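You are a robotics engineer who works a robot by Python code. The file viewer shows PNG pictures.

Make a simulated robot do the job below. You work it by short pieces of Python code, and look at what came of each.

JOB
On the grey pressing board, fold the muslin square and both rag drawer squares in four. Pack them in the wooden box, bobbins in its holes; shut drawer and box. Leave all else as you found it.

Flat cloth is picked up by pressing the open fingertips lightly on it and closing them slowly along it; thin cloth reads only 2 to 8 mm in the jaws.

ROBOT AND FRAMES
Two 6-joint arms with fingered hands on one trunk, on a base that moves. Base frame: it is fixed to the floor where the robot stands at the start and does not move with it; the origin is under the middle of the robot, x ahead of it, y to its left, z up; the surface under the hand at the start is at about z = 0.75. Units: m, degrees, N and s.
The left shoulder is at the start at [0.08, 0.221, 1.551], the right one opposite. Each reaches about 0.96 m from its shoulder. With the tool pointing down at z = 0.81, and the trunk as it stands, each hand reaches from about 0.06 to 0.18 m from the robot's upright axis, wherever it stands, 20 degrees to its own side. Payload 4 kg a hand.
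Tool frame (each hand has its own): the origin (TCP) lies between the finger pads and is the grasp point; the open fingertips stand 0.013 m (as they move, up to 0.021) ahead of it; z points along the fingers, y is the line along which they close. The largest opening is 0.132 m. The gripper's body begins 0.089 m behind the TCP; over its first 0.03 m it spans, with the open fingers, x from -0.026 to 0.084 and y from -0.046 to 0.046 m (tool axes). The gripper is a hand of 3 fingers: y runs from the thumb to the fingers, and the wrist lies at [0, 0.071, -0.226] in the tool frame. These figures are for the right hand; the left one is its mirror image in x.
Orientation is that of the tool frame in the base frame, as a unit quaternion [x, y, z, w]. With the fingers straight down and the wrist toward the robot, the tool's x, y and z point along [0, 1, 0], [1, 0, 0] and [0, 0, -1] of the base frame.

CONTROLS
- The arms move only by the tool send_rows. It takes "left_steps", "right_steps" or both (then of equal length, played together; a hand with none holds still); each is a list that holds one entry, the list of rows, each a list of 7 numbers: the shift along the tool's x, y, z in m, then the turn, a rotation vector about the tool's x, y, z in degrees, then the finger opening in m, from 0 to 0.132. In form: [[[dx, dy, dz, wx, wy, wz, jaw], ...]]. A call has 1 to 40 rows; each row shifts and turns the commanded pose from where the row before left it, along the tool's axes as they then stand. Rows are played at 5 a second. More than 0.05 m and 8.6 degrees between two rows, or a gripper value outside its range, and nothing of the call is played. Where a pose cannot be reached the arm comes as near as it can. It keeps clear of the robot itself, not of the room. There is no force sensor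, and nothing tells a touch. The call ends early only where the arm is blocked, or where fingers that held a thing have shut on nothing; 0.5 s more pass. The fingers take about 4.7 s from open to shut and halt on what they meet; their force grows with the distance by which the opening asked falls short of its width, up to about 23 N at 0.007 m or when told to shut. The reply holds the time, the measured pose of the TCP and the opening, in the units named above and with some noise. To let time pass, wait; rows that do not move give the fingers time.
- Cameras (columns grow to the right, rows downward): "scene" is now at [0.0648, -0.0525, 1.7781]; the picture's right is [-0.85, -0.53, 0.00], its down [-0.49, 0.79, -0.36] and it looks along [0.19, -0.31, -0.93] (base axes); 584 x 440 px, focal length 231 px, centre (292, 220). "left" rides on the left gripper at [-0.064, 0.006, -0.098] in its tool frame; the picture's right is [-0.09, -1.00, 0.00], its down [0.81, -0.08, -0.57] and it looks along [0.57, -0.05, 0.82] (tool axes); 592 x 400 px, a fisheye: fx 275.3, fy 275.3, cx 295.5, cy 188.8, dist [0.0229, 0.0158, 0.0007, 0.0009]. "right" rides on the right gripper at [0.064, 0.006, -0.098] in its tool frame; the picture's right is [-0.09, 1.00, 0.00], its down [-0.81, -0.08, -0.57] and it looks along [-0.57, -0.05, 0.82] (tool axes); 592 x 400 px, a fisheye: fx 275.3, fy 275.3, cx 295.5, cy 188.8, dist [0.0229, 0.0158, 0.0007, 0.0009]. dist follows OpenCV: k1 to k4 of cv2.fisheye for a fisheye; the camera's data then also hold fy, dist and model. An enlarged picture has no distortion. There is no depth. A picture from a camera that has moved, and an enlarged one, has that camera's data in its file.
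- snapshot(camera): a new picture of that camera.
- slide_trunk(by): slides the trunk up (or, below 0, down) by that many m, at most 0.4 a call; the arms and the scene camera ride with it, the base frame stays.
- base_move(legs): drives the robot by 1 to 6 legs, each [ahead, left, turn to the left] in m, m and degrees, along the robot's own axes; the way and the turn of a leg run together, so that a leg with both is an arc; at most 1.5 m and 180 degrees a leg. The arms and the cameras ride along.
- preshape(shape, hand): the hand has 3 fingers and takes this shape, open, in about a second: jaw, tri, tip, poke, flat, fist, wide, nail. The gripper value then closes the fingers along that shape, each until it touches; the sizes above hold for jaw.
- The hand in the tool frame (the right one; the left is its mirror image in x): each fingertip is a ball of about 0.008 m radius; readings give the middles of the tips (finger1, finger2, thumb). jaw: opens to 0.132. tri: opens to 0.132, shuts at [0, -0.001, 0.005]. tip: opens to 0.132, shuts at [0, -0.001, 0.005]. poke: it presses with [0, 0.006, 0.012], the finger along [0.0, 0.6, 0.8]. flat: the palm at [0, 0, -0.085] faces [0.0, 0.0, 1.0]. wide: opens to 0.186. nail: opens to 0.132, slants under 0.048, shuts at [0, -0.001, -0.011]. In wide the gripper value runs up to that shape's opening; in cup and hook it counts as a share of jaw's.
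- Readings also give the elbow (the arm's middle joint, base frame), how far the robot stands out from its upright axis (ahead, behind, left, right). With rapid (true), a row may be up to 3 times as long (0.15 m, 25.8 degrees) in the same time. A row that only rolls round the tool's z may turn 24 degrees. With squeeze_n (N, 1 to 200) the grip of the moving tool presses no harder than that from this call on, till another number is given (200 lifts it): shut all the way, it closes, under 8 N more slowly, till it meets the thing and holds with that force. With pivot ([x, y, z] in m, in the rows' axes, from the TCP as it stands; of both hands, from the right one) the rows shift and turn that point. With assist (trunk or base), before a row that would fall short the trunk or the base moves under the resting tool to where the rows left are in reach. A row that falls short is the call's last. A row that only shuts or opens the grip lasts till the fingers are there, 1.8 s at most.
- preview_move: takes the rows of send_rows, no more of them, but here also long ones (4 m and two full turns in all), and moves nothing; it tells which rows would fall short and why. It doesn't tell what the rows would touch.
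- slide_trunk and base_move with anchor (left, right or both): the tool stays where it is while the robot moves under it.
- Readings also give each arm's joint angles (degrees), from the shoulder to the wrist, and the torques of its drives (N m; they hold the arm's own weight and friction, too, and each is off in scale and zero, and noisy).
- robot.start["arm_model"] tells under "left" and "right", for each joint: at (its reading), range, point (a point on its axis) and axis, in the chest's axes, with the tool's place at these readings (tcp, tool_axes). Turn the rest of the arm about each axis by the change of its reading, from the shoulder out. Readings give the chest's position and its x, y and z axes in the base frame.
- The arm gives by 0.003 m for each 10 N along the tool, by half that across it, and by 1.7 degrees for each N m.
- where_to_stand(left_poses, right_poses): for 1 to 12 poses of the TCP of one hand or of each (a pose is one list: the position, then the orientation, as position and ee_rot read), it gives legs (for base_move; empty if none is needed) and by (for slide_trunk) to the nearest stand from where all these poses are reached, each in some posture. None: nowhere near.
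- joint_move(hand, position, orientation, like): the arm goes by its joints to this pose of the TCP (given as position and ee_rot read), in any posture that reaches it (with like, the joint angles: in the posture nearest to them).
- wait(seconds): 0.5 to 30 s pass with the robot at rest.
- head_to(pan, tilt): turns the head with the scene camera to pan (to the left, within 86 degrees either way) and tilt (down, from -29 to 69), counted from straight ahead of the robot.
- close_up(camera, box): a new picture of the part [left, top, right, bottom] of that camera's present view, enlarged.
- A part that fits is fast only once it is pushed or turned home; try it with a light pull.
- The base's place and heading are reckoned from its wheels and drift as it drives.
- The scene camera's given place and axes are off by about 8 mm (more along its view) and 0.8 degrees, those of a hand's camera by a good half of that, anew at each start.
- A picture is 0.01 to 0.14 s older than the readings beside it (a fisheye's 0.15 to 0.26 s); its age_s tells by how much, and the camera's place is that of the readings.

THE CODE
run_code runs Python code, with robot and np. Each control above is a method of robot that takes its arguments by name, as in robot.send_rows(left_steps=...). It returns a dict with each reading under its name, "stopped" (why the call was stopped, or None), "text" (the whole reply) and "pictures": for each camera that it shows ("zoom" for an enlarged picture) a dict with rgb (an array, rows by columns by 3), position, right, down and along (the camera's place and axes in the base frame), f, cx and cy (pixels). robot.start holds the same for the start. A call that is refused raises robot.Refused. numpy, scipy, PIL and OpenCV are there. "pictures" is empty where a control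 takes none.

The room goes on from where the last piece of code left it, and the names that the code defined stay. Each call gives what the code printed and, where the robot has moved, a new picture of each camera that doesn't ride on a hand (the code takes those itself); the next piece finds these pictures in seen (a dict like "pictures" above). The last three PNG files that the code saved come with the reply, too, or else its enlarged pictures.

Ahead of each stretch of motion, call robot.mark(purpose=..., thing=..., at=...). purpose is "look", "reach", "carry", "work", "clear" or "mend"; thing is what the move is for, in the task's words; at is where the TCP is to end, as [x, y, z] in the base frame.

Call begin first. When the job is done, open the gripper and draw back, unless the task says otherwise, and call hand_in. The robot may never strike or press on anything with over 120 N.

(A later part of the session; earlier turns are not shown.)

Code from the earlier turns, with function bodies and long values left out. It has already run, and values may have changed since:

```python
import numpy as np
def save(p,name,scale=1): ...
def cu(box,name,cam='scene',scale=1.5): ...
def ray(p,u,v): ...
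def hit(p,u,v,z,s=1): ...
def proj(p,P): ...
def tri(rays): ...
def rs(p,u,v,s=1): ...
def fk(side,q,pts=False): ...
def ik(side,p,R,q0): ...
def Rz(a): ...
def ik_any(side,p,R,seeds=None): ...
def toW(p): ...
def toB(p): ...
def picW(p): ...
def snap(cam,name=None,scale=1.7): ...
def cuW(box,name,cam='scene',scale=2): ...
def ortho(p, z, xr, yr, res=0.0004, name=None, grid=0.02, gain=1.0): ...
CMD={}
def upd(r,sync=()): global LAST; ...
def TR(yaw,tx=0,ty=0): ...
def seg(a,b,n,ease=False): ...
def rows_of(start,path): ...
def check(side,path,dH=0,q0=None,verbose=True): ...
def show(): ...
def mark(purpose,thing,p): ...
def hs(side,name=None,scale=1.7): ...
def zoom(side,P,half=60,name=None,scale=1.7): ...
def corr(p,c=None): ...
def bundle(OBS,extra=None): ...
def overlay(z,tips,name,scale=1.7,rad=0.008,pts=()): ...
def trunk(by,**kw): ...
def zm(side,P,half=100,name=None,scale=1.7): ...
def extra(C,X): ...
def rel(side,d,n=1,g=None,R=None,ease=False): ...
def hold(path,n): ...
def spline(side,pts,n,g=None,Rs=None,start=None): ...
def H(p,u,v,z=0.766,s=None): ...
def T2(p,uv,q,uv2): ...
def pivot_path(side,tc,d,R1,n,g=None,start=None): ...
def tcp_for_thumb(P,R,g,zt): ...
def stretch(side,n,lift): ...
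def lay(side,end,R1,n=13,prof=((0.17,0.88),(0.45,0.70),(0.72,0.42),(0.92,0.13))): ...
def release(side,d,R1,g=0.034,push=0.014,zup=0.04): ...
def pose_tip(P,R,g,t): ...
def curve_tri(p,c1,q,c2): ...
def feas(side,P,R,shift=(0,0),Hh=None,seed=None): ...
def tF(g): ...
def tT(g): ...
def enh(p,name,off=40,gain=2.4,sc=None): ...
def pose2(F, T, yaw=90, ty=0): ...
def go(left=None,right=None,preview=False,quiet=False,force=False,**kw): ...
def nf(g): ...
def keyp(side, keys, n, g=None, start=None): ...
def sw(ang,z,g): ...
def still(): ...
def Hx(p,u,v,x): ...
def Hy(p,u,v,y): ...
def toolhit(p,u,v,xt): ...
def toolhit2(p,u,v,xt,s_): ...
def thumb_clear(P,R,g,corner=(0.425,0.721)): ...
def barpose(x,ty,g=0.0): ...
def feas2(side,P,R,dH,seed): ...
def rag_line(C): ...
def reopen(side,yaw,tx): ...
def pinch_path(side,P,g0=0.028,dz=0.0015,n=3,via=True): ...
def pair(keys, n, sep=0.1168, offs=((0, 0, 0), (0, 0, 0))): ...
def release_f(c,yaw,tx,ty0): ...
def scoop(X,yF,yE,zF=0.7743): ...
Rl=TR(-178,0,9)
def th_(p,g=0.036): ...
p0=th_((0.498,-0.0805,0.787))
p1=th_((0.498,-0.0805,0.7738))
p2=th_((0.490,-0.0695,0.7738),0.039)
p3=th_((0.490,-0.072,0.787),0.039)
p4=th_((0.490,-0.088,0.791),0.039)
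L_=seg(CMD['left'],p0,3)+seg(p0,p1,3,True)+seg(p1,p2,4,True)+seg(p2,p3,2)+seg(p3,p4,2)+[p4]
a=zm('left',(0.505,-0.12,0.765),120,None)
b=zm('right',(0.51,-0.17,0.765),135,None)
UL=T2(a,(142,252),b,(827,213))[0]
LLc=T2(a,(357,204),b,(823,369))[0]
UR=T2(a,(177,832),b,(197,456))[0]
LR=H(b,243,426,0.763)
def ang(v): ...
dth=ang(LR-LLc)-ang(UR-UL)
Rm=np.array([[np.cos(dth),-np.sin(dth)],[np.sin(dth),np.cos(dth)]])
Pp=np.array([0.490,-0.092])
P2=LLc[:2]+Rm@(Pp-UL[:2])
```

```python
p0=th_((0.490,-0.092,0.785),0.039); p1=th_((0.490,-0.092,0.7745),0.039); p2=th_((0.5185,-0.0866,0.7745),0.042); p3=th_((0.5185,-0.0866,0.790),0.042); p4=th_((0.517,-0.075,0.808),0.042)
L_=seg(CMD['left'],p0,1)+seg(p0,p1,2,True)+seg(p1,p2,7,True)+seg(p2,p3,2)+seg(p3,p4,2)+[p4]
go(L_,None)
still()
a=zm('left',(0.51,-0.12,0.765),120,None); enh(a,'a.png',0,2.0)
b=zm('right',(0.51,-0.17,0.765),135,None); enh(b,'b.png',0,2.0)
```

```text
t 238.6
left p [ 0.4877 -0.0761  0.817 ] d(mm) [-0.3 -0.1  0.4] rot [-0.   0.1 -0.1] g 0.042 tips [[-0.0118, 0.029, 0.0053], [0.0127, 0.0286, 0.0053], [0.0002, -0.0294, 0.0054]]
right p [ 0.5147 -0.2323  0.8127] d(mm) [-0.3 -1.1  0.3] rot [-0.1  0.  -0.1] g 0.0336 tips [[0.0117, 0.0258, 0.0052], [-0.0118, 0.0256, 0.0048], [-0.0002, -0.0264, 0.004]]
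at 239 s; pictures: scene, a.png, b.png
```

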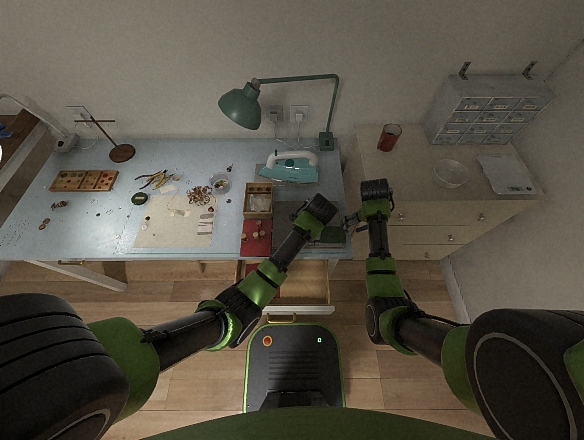

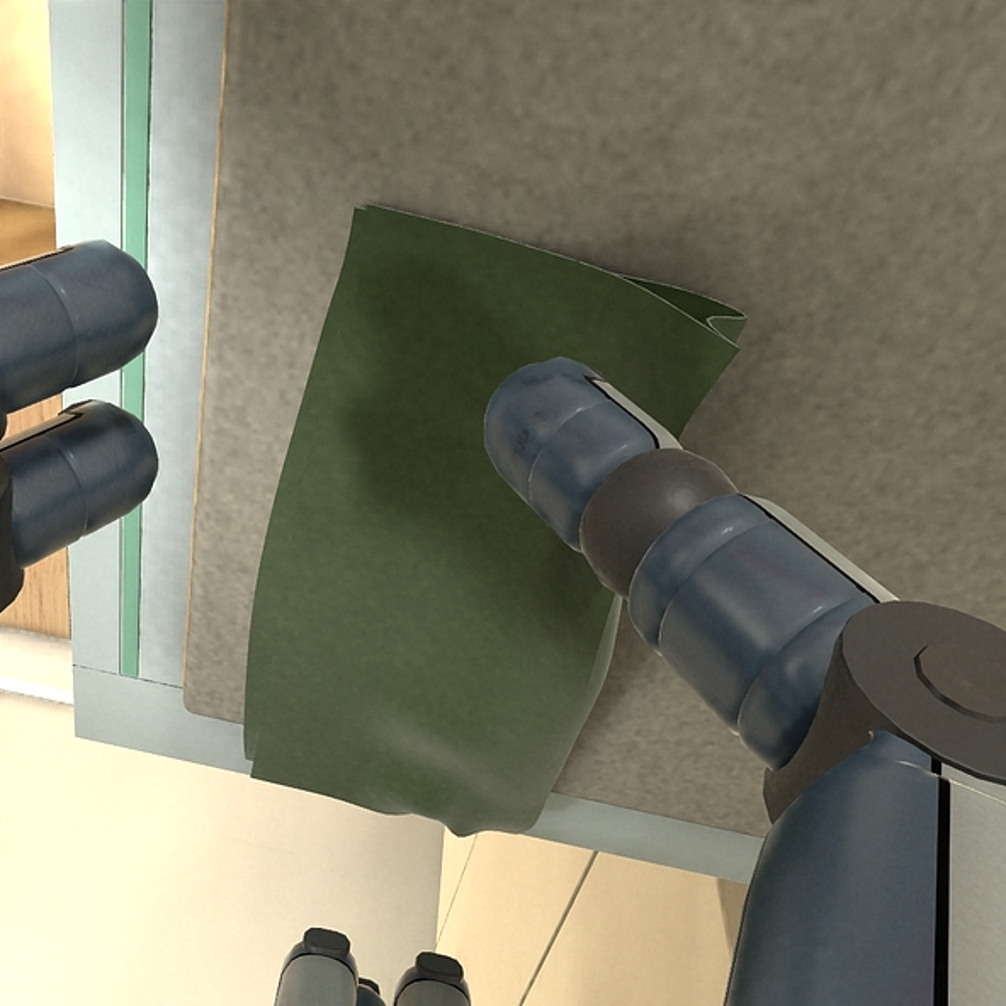

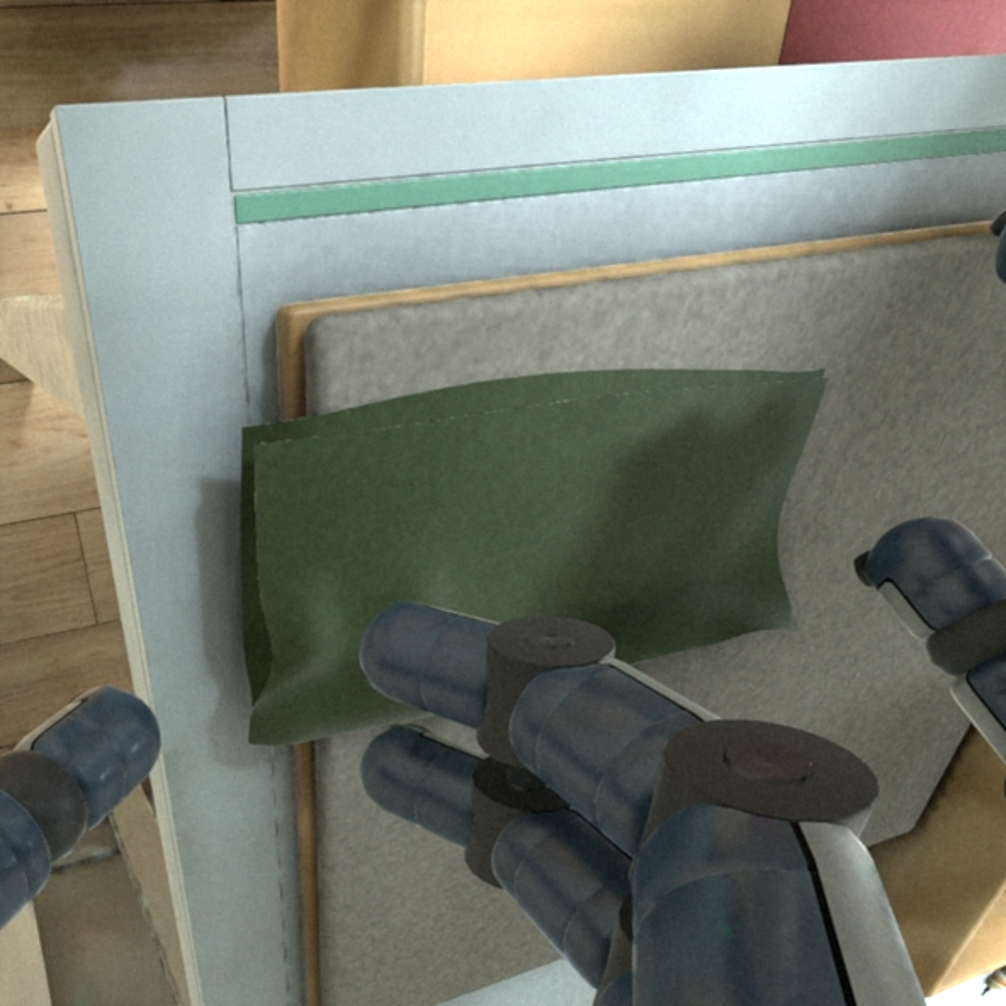

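```python
LRc=T2(a,(246,757),b,(243,427)); print('LR',LRc,'UR',T2(a,(251,777),b,(254,445)),'SR',T2(a,(528,833),b,(249,743)))
sh=H(b,199,480,0.75); print('shadow of LR',sh, sh-LRc[0])
d=(sh-LRc[0]); d/=-d[2]
for v in(520,560,600,640,680):
    u=241+(v-520)*0.03 if v<600 else 243+(v-600)*0.06
    out=[]
    for z in(0.760,0.763,0.766,0.769):
        P_=H(b,u,v,z); Sd=P_+d*(z-0.75); out.append((np.round(P_[:2],4).tolist(),np.round(proj(corr(b),Sd)[0]*1.7).tolist()))
    print(v,out)
b3=zm('right',(0.51,-0.218,0.76),45,None); enh(b3,'b.png',0,1.8)
print('LL',H(b,824,372,0.766),'SL',T2(a,(746,318),b,(792,625)))
```

```text
LR (array([ 0.4745, -0.213 ,  0.7625]), 0.3) UR (array([ 0.477 , -0.213 ,  0.7679]), 0.3) SR (array([ 0.5461, -0.2181,  0.7625]), 1.5)
shadow of LR [ 0.4852 -0.2194  0.75  ] [ 0.0107 -0.0063 -0.0125]
520 [([0.4922, -0.2142], [208.0, 552.0]), ([0.4913, -0.2152], [198.0, 562.0]), ([0.4904, -0.2162], [188.0, 571.0]), ([0.4895, -0.2172], [178.0, 581.0])]
560 [([0.5005, -0.2148], [210.0, 589.0]), ([0.4995, -0.2158], [200.0, 597.0]), ([0.4984, -0.2168], [190.0, 606.0]), ([0.4973, -0.2178], [181.0, 614.0])]
600 [([0.5093, -0.2154], [211.0, 625.0]), ([0.5081, -0.2164], [202.0, 633.0]), ([0.5068, -0.2174], [193.0, 640.0]), ([0.5056, -0.2184], [183.0, 648.0])]
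640 [([0.5188, -0.2158], [214.0, 662.0]), ([0.5173, -0.2167], [205.0, 668.0]), ([0.5159, -0.2177], [196.0, 675.0]), ([0.5145, -0.2187], [187.0, 682.0])]
680 [([0.5288, -0.2161], [218.0, 699.0]), ([0.5272, -0.2171], [209.0, 704.0]), ([0.5256, -0.218], [200.0, 710.0]), ([0.524, -0.219], [191.0, 716.0])]
LL [ 0.4837 -0.068   0.766 ] SL (array([ 0.5436, -0.0675,  0.7785]), 0.2)
at 239 s; pictures: b.png
```

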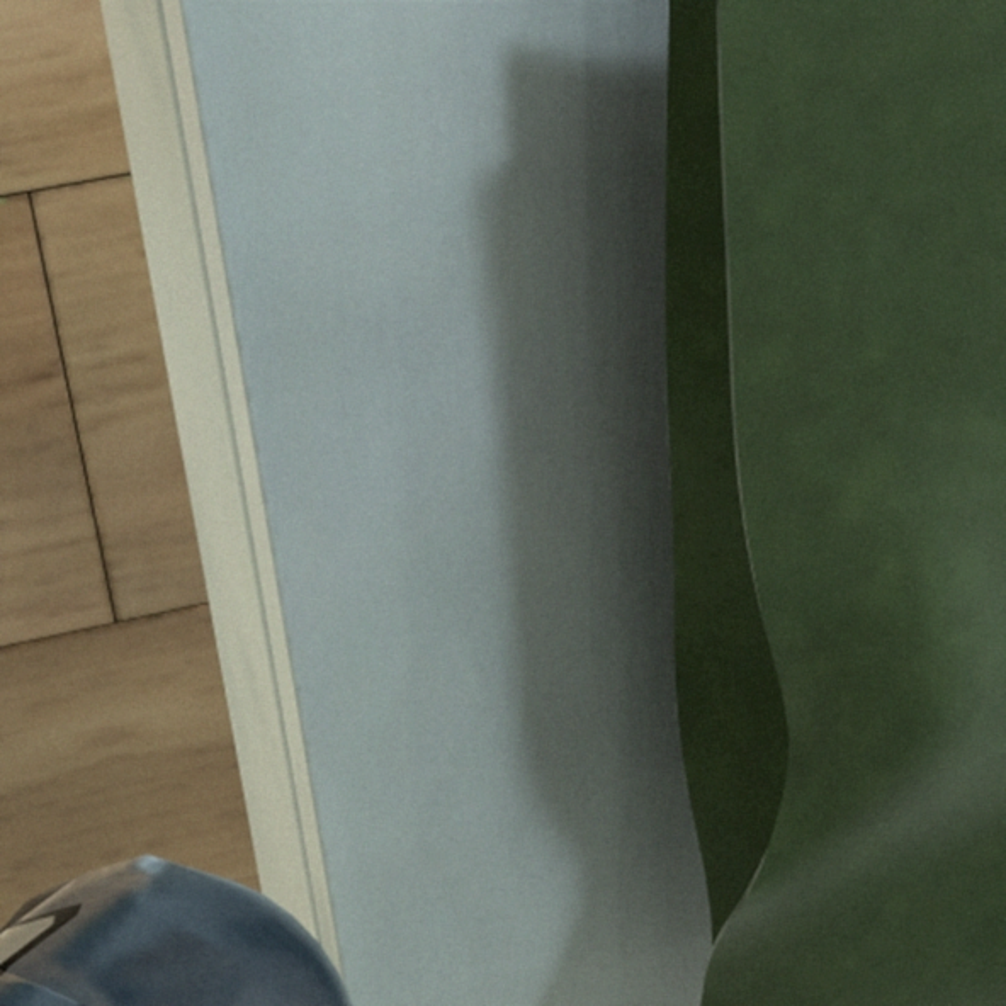

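```python
def fs(side,P,R,Hh,seed):
    q,e=feas(side,P,R,Hh=Hh,seed=np.array(seed,float)); return '%4.0f/%4.0f%s'%(q[3],q[5],'*%.0f'%(e*1000) if e>0.001 else '  ')
sl=[-45,36,0,48,-30,-110,-50]; sr=[-20,10,0,90,-40,-105,-80]
for Hh in(1.38,1.35,1.32,1.29):
    print('chest',Hh)
    print('  L pick',[(yaw,fs('left',(0.508,-0.168,0.781),TR(yaw),Hh,sl)) for yaw in(-90,-96,-105,-115)])
    print('  L lift',[(yaw,fs('left',(0.515,-0.12,0.85),TR(yaw,0,-5),Hh,sl)) for yaw in(-110,-125,-140)])
    print('  R scoop',[(tx,fs('right',(0.51,-0.228,0.757),TR(85,tx),Hh,[10,10,0,90,0,-100,-100])) for tx in(35,45)])
    print('  R top',[(ty,fs('right',(0.512,-0.16,0.838),TR(85,0,ty),Hh,sr)) for ty in(0,-5,-10)])
    print('  R end',[(ty,fs('right',(0.516,-0.118,0.789),TR(85,-14,ty),Hh,sr)) for ty in(0,-5,-10)])
    print('  L drag',fs('left',(0.50,-0.185,0.782),TR(-180,0,-5),Hh,[-50,20,0,80,-30,-70,-130]))
o2=ortho(corr(b),0.765,(0.45,0.57),(-0.245,-0.05),0.00018,'o2.png',0.01,2.2)
```

```text
chest 1.38
  L pick [(-90, '  12/ -95*4'), (-96, '  12/ -94  '), (-105, '  28/ -96  '), (-115, '  36/ -94  ')]
  L lift [(-110, '  67/-109  '), (-125, '  72/-101  '), (-140, '  77/ -93  ')]
  R scoop [(35, '  82/ -93  '), (45, '  77/ -92  ')]
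  R top [(0, '  92/-115  '), (-5, '  95/-112  '), (-10, '  99/-109  ')]
  R end [(0, '  71/-114  '), (-5, '  74/-113  '), (-10, '  78/-111  ')]
  L drag   66/ -62  
chest 1.35
  L pick [(-90, '  31/-107  '), (-96, '  35/-106  '), (-105, '  40/-104  '), (-115, '  46/-100  ')]
  L lift [(-110, '  72/-112  '), (-125, '  77/-104  '), (-140, '  81/ -96  ')]
  R scoop [(35, '  87/ -98  '), (45, '  83/ -97  ')]
  R top [(0, '  97/-115*12'), (-5, ' 100/-115*1'), (-10, ' 103/-112  ')]
  R end [(0, '  77/-115*10'), (-5, '  80/-115*4'), (-10, '  83/-114  ')]
  L drag   72/ -67  
chest 1.32
  L pick [(-90, '  41/-114  '), (-96, '  44/-112  '), (-105, '  48/-109  '), (-115, '  53/-105  ')]
  L lift [(-110, '  76/-115*3'), (-125, '  80/-108  '), (-140, '  85/ -99  ')]
  R scoop [(35, '  92/-103  '), (45, '  88/-102  ')]
  R top [(0, ' 102/-115*24'), (-5, ' 104/-115*14'), (-10, ' 107/-115*3')]
  R end [(0, '  84/-115*23'), (-5, '  87/-115*16'), (-10, '  89/-115*9')]
  L drag   77/ -71  
chest 1.29
  L pick [(-90, '  40/-115*14'), (-96, '  48/-115*8'), (-105, '  55/-114  '), (-115, '  59/-109  ')]
  L lift [(-110, '  81/-115*16'), (-125, '  84/-111  '), (-140, '  88/-102  ')]
  R scoop [(35, '  96/-108  '), (45, '  92/-107  ')]
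  R top [(0, ' 107/-115*37'), (-5, ' 109/-115*26'), (-10, ' 111/-115*15')]
  R end [(0, '  90/-115*34'), (-5, '  92/-115*26'), (-10, '  94/-115*19')]
  L drag   81/ -74
at 239 s; pictures: o2.png
```

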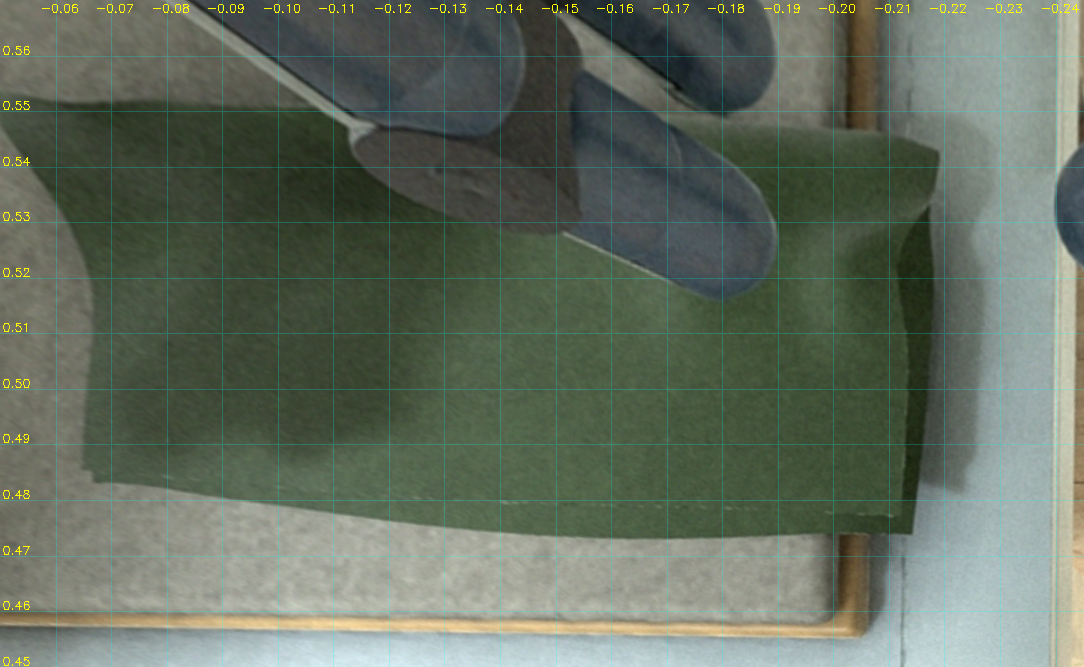

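```python
Rl=TR(-180,0,-10); gl=0.024
def fi_(p,g): return pose_tip(p,Rl,g,tF(g))
p0=fi_((0.4762,-0.151,0.790),gl); p1=fi_((0.4762,-0.151,0.7735),gl); p2=fi_((0.4762,-0.182,0.7735),0.027); p3=fi_((0.4762,-0.181,0.792),0.027)
L_=keyp('left',[(None,-178,0,9),(p0[0]+[0,0.025,0.016],-180,0,-4),(p0[0],-180,0,-10)],6,g=gl)+seg(p0,p1,3,True)+seg(p1,p2,7,True)+seg(p2,p3,2)
L_+=keyp('left',[(None,-180,0,-10),((0.50,-0.15,0.825),-180,0,-5),((0.505,-0.08,0.835),-179,0,0)],5,start=p3); L_.append(L_[-1])
pr0,tx0=pose2((0.510,-0.246,0.812),(0.510,-0.293,0.770),yaw=90); print(pr0[0],tx0,pr0[2])
R_=seg(CMD['right'],pr0,6,True)
_=check('left',L_);_=check('right',R_)
mark('work','green rag square',p2[0])
go(L_,R_)
still()
a=zm('left',(0.51,-0.17,0.765),100,None); enh(a,'a.png',0,2.0)
b=zm('right',(0.51,-0.21,0.76),135,None); enh(b,'b.png',0,2.0)
```

```text
[ 0.51   -0.2722  0.7946] 42.693438638766025 0.04602380502635493
left ik err 0.0000 min [ -53.   13.    0.   69.  -44.  -74. -137.] max [ -40.   20.    0.   90.  -23.  -61. -115.] end [ -40.   13.    0.   90.  -27.  -72. -137.]
right ik err 0.0000 min [   4.    8.    0.   84.  -18. -100. -109.] max [ 19.  11.   0.  94.   3. -95. -98.] end [  19.   11.    0.   84.    3.  -95. -109.]
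t 243.6
left p [ 0.5045 -0.0808  0.8356] d(mm) [-0.5 -0.8  0.6] rot [ 0.1 -0.2 -0.1] g 0.0266 tips [[-0.0116, 0.0216, 0.0055], [0.0121, 0.0223, 0.0047], [-0.0005, -0.023, 0.0044]]
right p [ 0.5094 -0.2736  0.795 ] d(mm) [-0.6 -1.4  0.4] rot [-0.1 -0.3 -0. ] g 0.0451 tips [[0.0116, 0.031, 0.005], [-0.0121, 0.0308, 0.0043], [0.0007, -0.0317, 0.0041]]
at 244 s; pictures: scene, a.png, b.png
```

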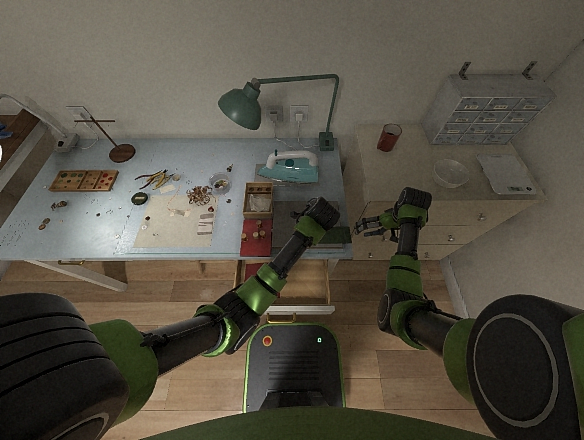

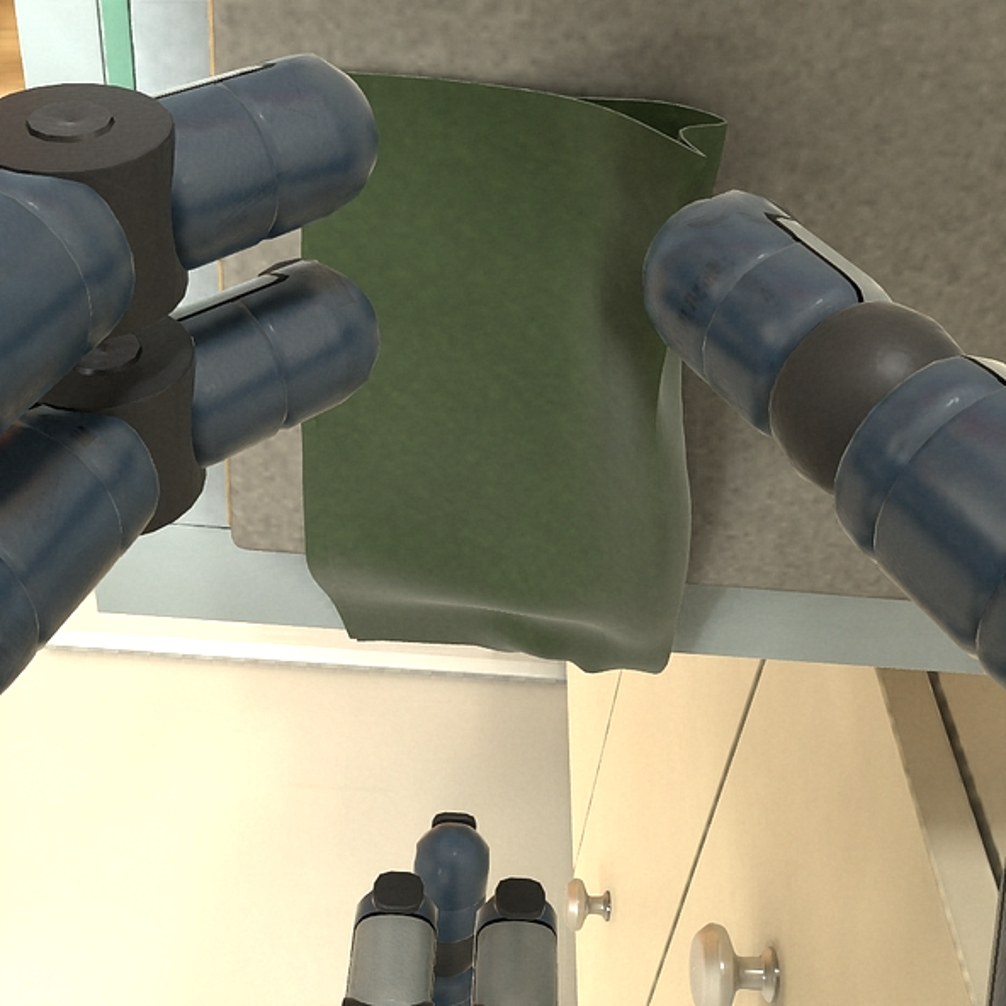

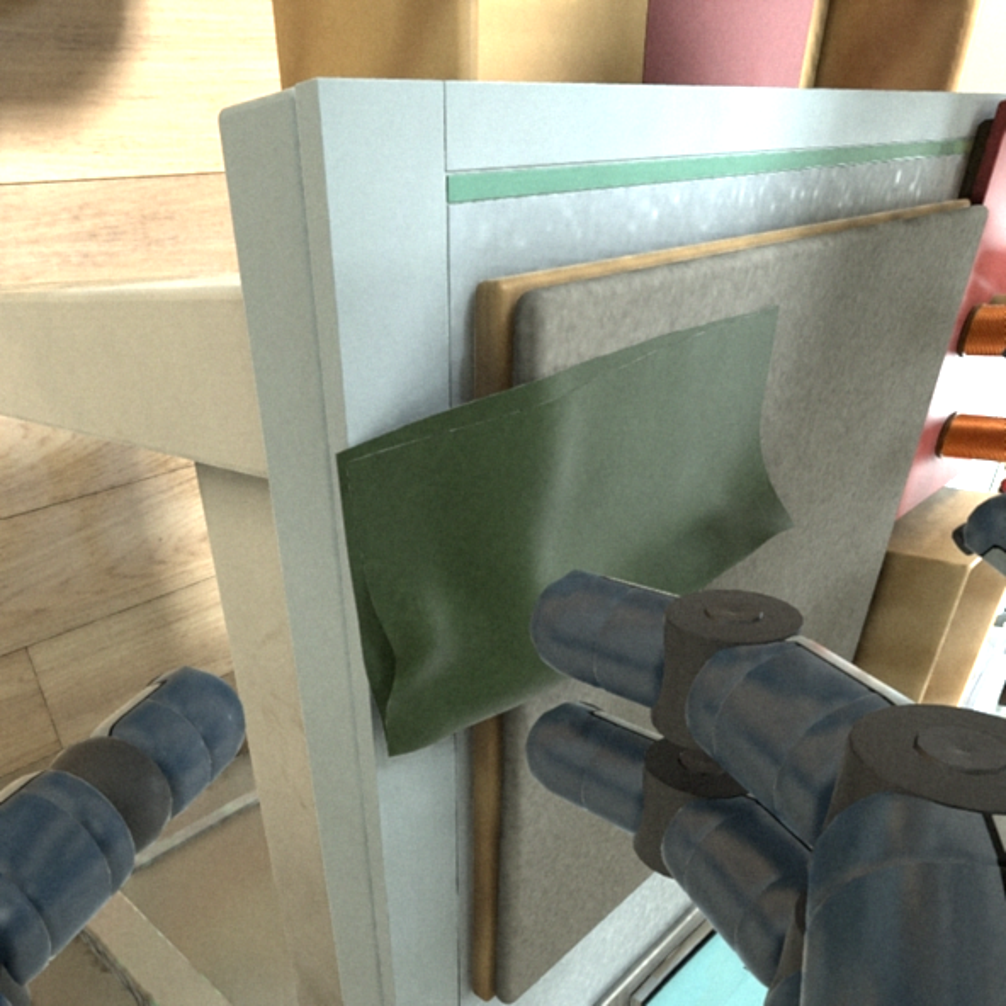

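```python
print('UR',T2(a,(357,640),b,(346,461)),'SR',T2(a,(660,672),b,(388,756)))
print('table corner',T2(a,(97,613),b,(317,80)))
for z in(0.749,0.752): print(z,'LR',H(b,337,453,z),'mid',H(b,356,620,z),H(b,366,680,z),'table edge',H(b,345,420,0.75),H(b,387,800,0.75),H(a,750,657,0.75))
print('LL',H(b,779,305,0.766),'SL',T2(a,(706,157),b,(794,524)))
b3=zm('right',(0.51,-0.24,0.752),50,None); enh(b3,'b.png',0,1.5)
```

```text
UR (array([ 0.4823, -0.2372,  0.7487]), 0.1) SR (array([ 0.5516, -0.2363,  0.7527]), 0.1)
table corner (array([ 0.4247, -0.2349,  0.7479]), 0.3)
0.749 LR [ 0.4801 -0.2396  0.749 ] mid [ 0.5153 -0.2391  0.749 ] [ 0.5309 -0.2379  0.749 ] table edge [ 0.4744 -0.2376  0.75  ] [ 0.5668 -0.2356  0.75  ] [ 0.5722 -0.2324  0.75  ]
0.752 LR [ 0.4792 -0.242   0.752 ] mid [ 0.5136 -0.2415  0.752 ] [ 0.5287 -0.2404  0.752 ] table edge [ 0.4744 -0.2376  0.75  ] [ 0.5668 -0.2356  0.75  ] [ 0.5722 -0.2324  0.75  ]
LL [ 0.4736 -0.096   0.766 ] SL (array([ 0.5316, -0.0917,  0.7806]), 0.2)
at 244 s; pictures: b.png
```

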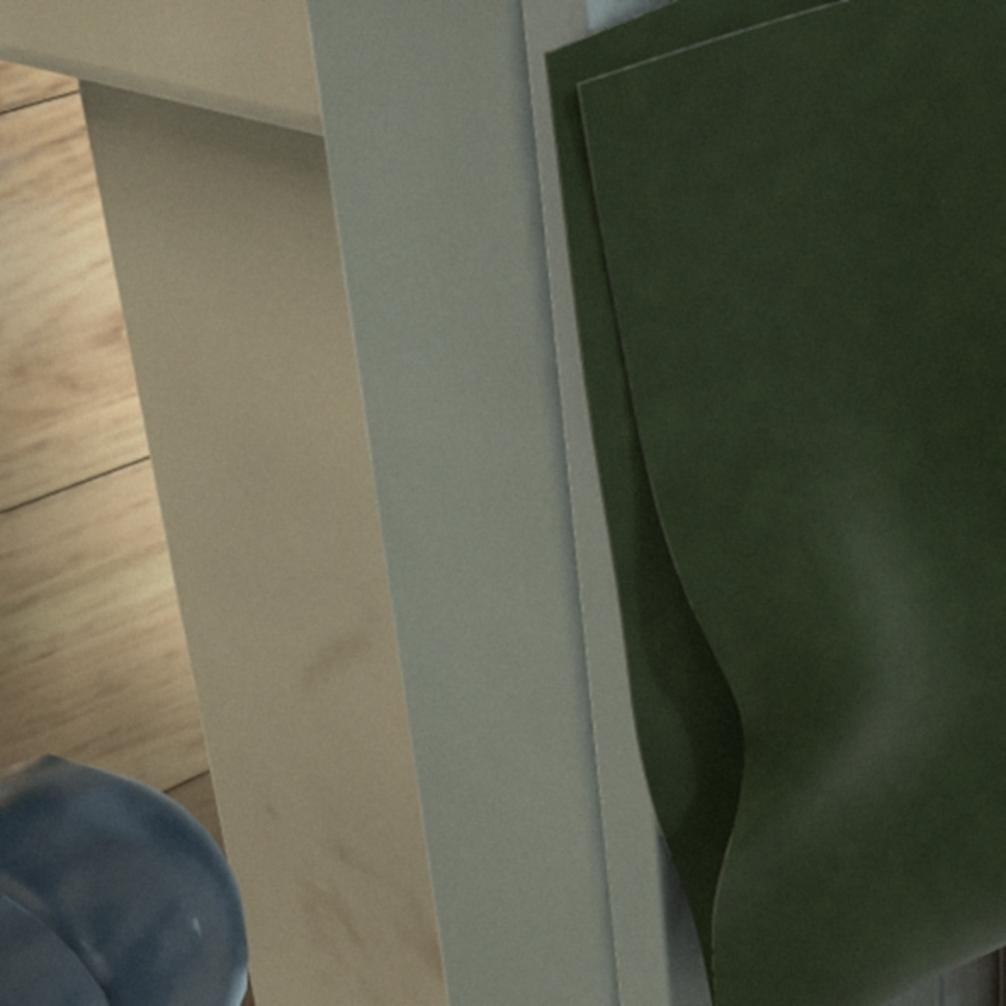

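```python
a2=zm('left',(0.51,-0.18,0.765),75,None)
o1=ortho(corr(a2),0.7655,(0.45,0.57),(-0.23,-0.12),0.00014,'o1.png',0.01,2.4)
o2=ortho(corr(b),0.7655,(0.45,0.57),(-0.23,-0.12),0.00014,'o2.png',0.01,1.6)
```

```text
at 244 s; pictures: o1.png, o2.png
```

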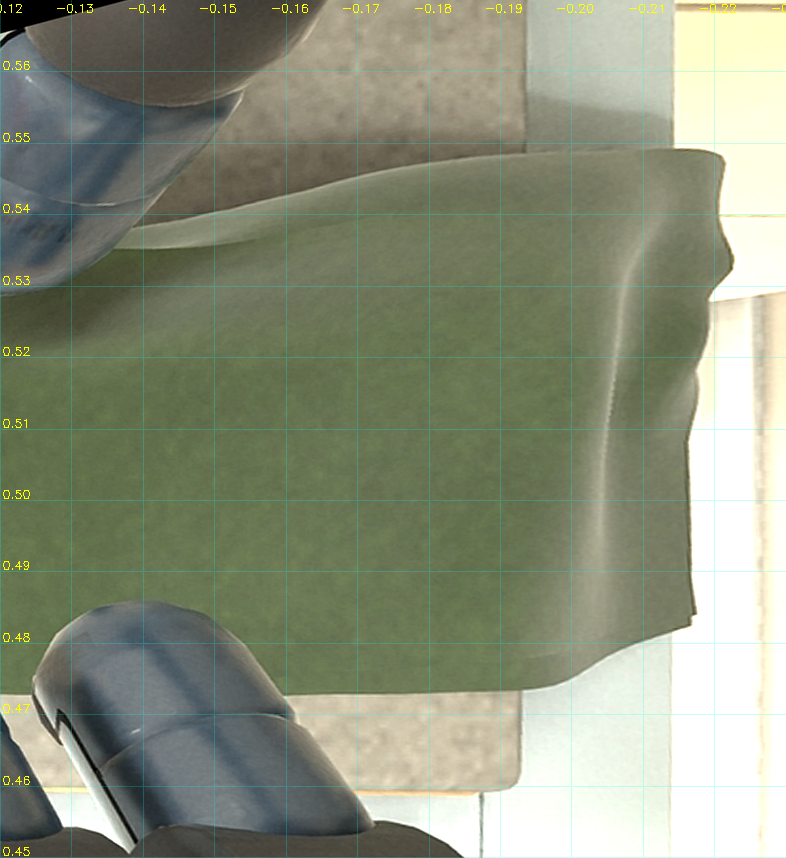

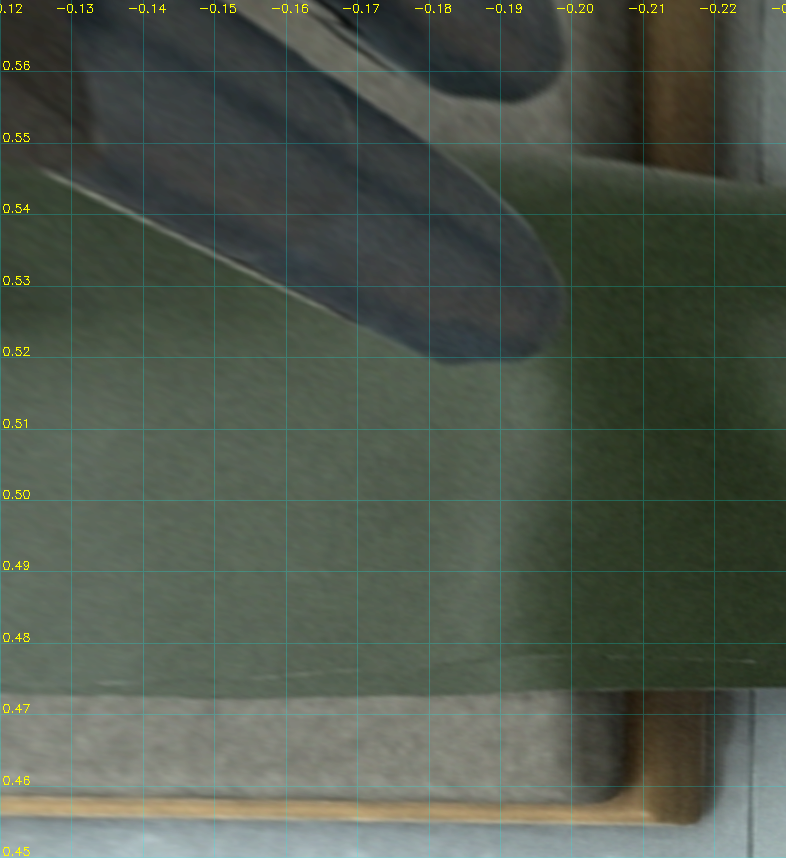

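```python
def fi_(p,g,yaw=-180): return pose_tip(p,TR(yaw,0,-10),g,tF(g))
p0=fi_((0.4772,-0.172,0.790),0.027); p1=fi_((0.4772,-0.172,0.7735),0.027); p2=fi_((0.4785,-0.1805,0.7735),0.030,-187); p3=fi_((0.4785,-0.180,0.792),0.030,-187)
L_=keyp('left',[(None,-179,0,0),(p0[0]+[0,0.025,0.018],-180,0,-6),(p0[0],-180,0,-10)],6,g=0.027)+seg(p0,p1,3,True)+seg(p1,p2,4,True)+seg(p2,p3,2)
L_+=keyp('left',[(None,-187,0,-10),((0.50,-0.15,0.825),-184,0,-5),((0.505,-0.04,0.84),-180,0,0)],6,start=p3); L_.append(L_[-1])
_=check('left',L_)
go(L_,None)
still()
a=zm('left',(0.51,-0.18,0.765),80,None); enh(a,'a.png',0,2.0)
b=zm('right',(0.51,-0.21,0.76),135,None); enh(b,'b.png',0,2.0)
```

```text
left ik err 0.0000 min [ -52.    9.    0.   70.  -44.  -72. -143.] max [ -36.   19.    0.   96.  -24.  -57. -116.] end [ -36.    9.    0.   96.  -24.  -72. -143.]
t 248.3
left p [ 0.5044 -0.0409  0.8406] d(mm) [-0.6 -0.9  0.6] rot [-0.3 -0.3  0.1] g 0.0283 tips [[-0.0117, 0.023, 0.0059], [0.0126, 0.0229, 0.0059], [-0.0007, -0.0241, 0.0038]]
right p [ 0.5098 -0.2731  0.7954] d(mm) [-0.2 -0.9  0.8] rot [-0.1 -0.3 -0. ] g 0.0451 tips [[0.0116, 0.031, 0.005], [-0.0121, 0.0308, 0.0043], [0.0007, -0.0317, 0.0041]]
at 248 s; pictures: scene, a.png, b.png
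```

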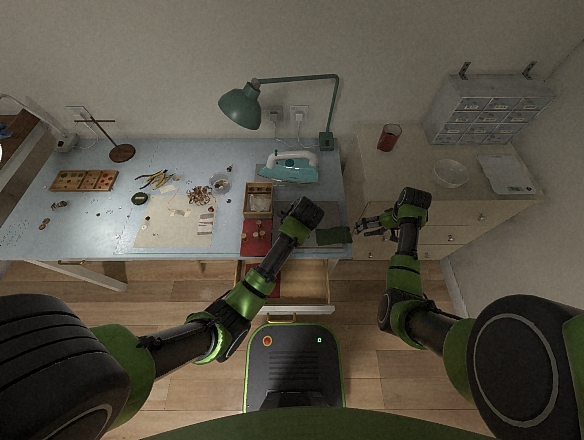

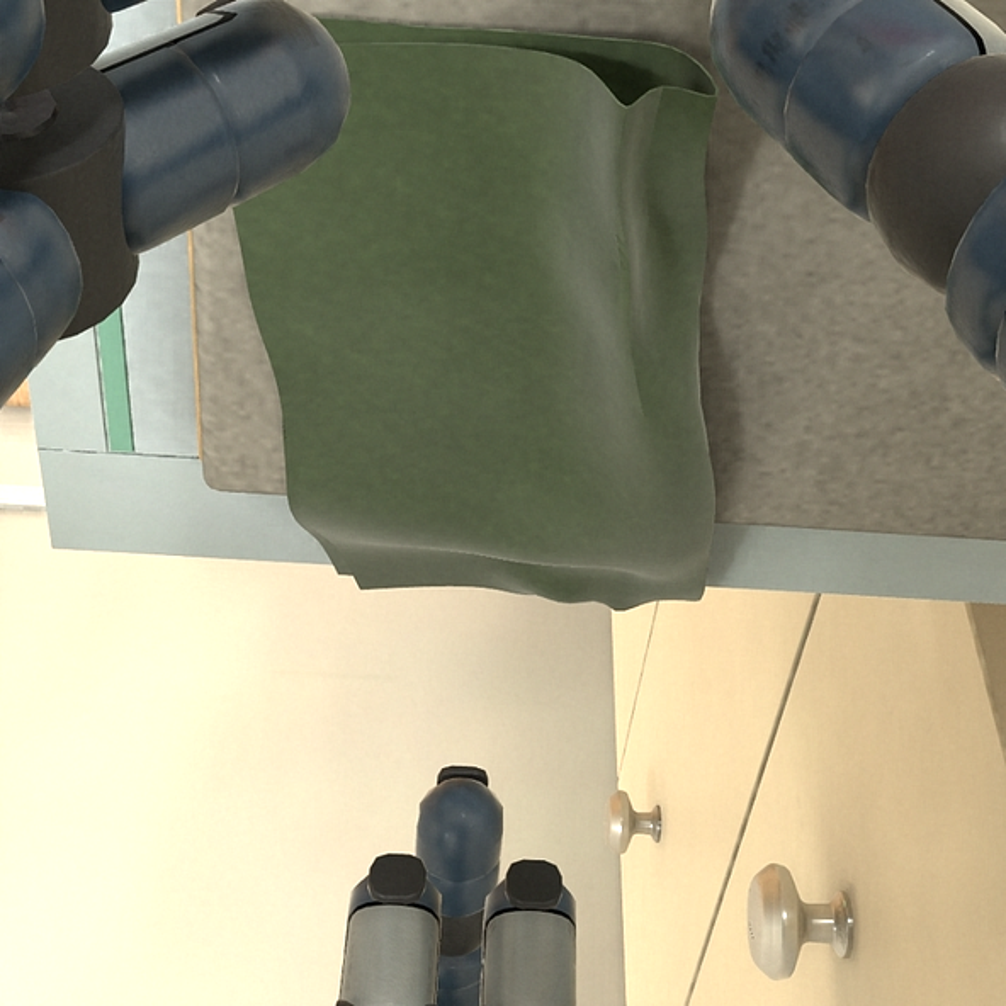

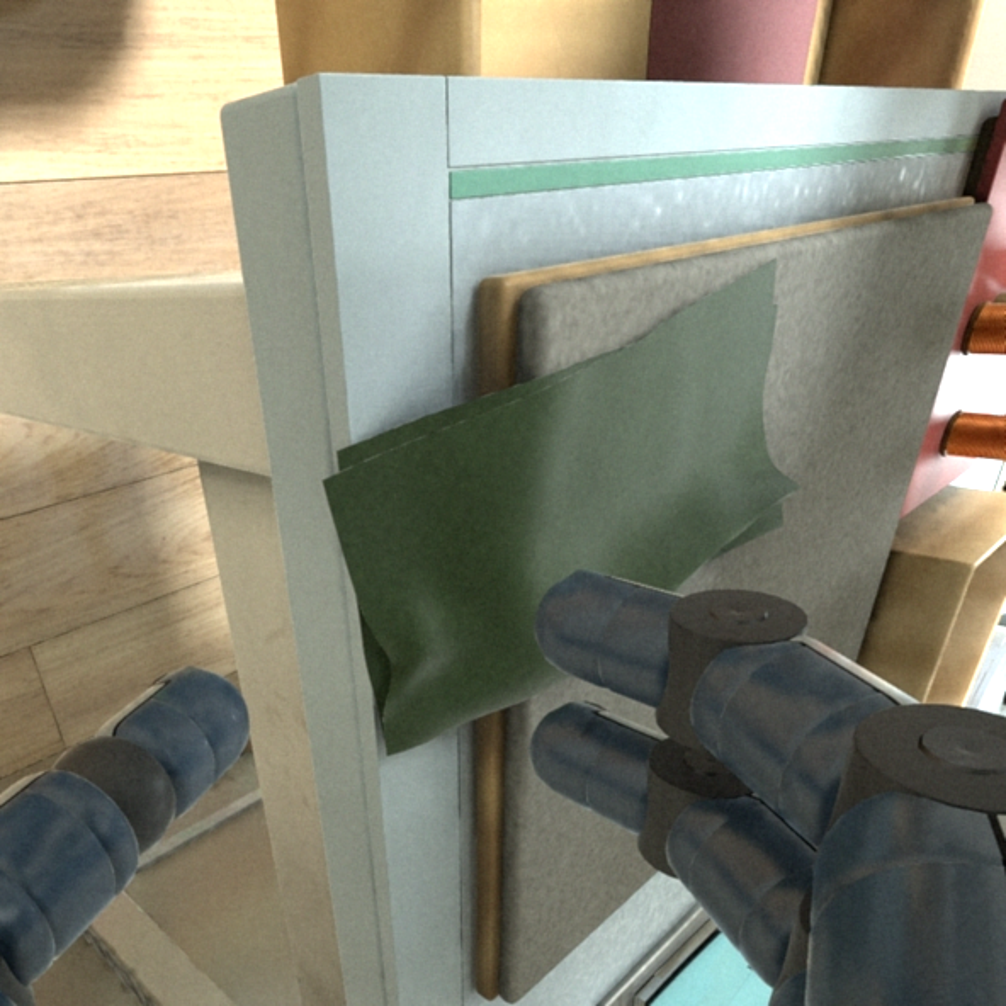

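```python
UR=T2(a,(358,589),b,(323,481)); LRc=T2(a,(338,574),b,(337,451)); print('UR',UR,'LR',LRc,'SR',T2(a,(703,599),b,(387,754)))
print('UL',H(b,776,260,0.767),'LL',H(b,778,305,0.766),'SL',T2(a,(715,95),b,(781,515)),'pleat',T2(a,(627,106),b,(798,487)))
s=zoom('scene',(0.51,-0.165,0.765),20,None); enh(s,'s.png',0,2.0)
o2=ortho(corr(s),0.766,(0.44,0.58),(-0.26,-0.07),0.0002,'o2.png',0.01,2.2)
```

```text
UR (array([ 0.4851, -0.2425,  0.7469]), 0.4) LR (array([ 0.4807, -0.238 ,  0.7467]), 0.1) SR (array([ 0.5538, -0.2348,  0.7499]), 0.5)
UL [ 0.4629 -0.1064  0.767 ] LL [ 0.4738 -0.0982  0.766 ] SL (array([ 0.5313, -0.0911,  0.7755]), 1.1) pleat (array([ 0.5208, -0.0922,  0.7787]), 0.3)
at 248 s; pictures: s.png, o2.png
```

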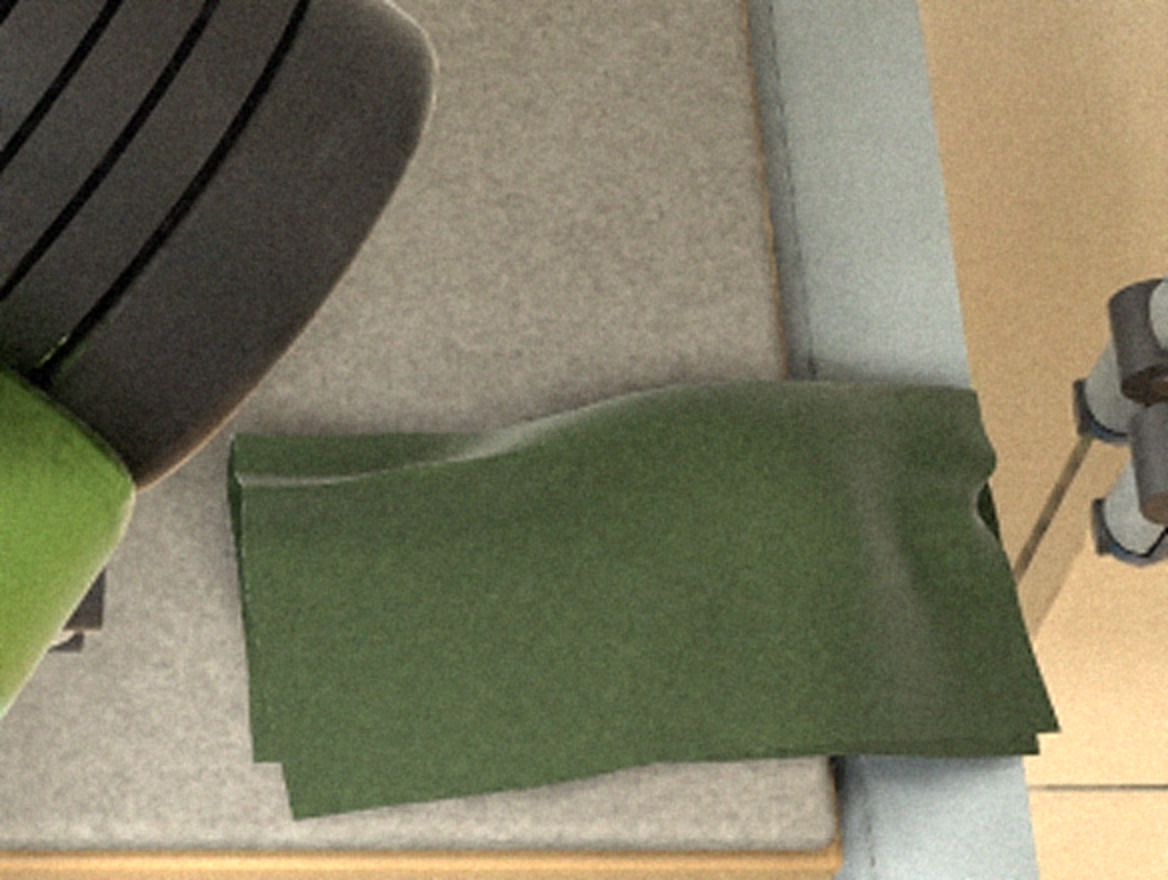

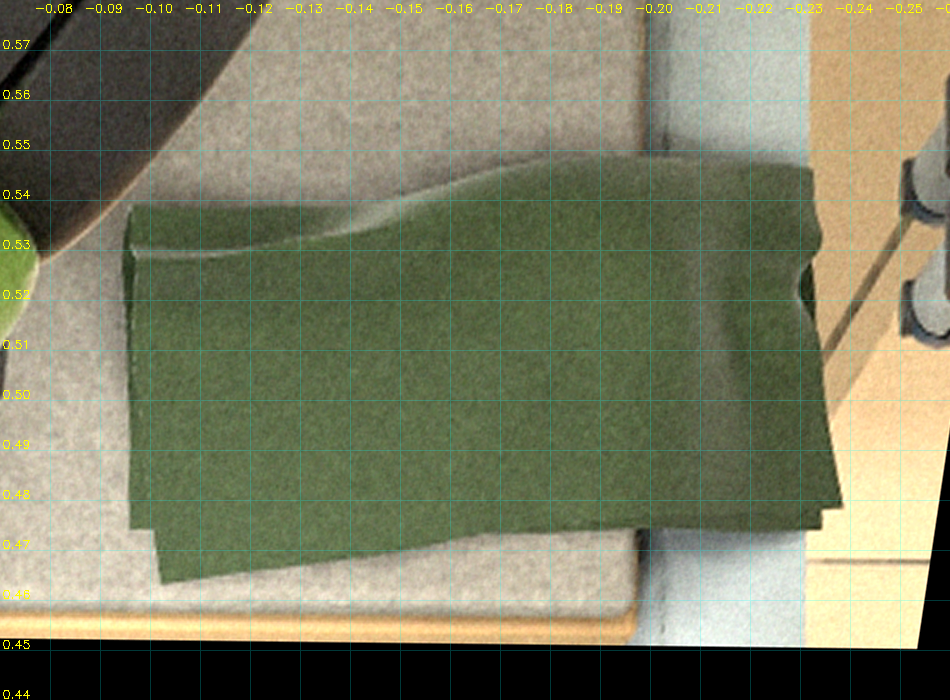

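```python
X=0.508; g=0.045; Rr=TR(90,47)
off=np.array([0,0.0009,-0.0008])   # measured minus commanded, undone
def tr_(y,z,R=Rr,g=g): return pose_tip(np.array([X,y,z])+off,R,g,np.array([0.0007,-g/2-0.0092,0.0041]))
pts=[(-0.272,0.752),(-0.256,0.740),(-0.2465,0.7365),(-0.2432,0.7375),(-0.2428,0.7405),(-0.2428,0.744),(-0.2428,0.748),(-0.2425,0.752),(-0.242,0.756),(-0.241,0.760),(-0.2395,0.763)]
R_=seg(CMD['right'],tr_(*pts[0]),2)+[tr_(*p) for p in pts[1:]]; R_.append(R_[-1])
L_=rel('left',(0,0.17,0.012),10,R=TR(-178),ease=True)
_=check('right',R_)
mark('reach','green rag square',R_[-1][0])
go(L_,R_)
still()
b=zm('right',(0.508,-0.235,0.765),90,None); enh(b,'b.png',0,1.8)
a=zm('left',(0.51,-0.20,0.765),40,None); enh(a,'a.png',0,2.0)
```

```text
right ik err 0.0000 min [  15.    9.    0.   78.    5.  -94. -109.] max [  19.   11.    0.   83.    7.  -90. -104.] end [  15.    9.    0.   83.    7.  -94. -104.]
t 251.5
left p [0.5051 0.1297 0.8521] d(mm) [ 0.1 -0.3  0.1] rot [-0.1 -0.1 -0. ] g 0.0283 tips [[-0.0117, 0.023, 0.0059], [0.0126, 0.0229, 0.0059], [-0.0007, -0.0241, 0.0038]]
right p [ 0.5087 -0.2211  0.7887] d(mm) [-0.  -1.1  0.5] rot [-0.  -0.1  0. ] g 0.0454 tips [[0.0116, 0.031, 0.005], [-0.0121, 0.0308, 0.0043], [-0.0002, -0.0309, 0.0039]]
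at 251 s; pictures: scene, b.png, a.png
```

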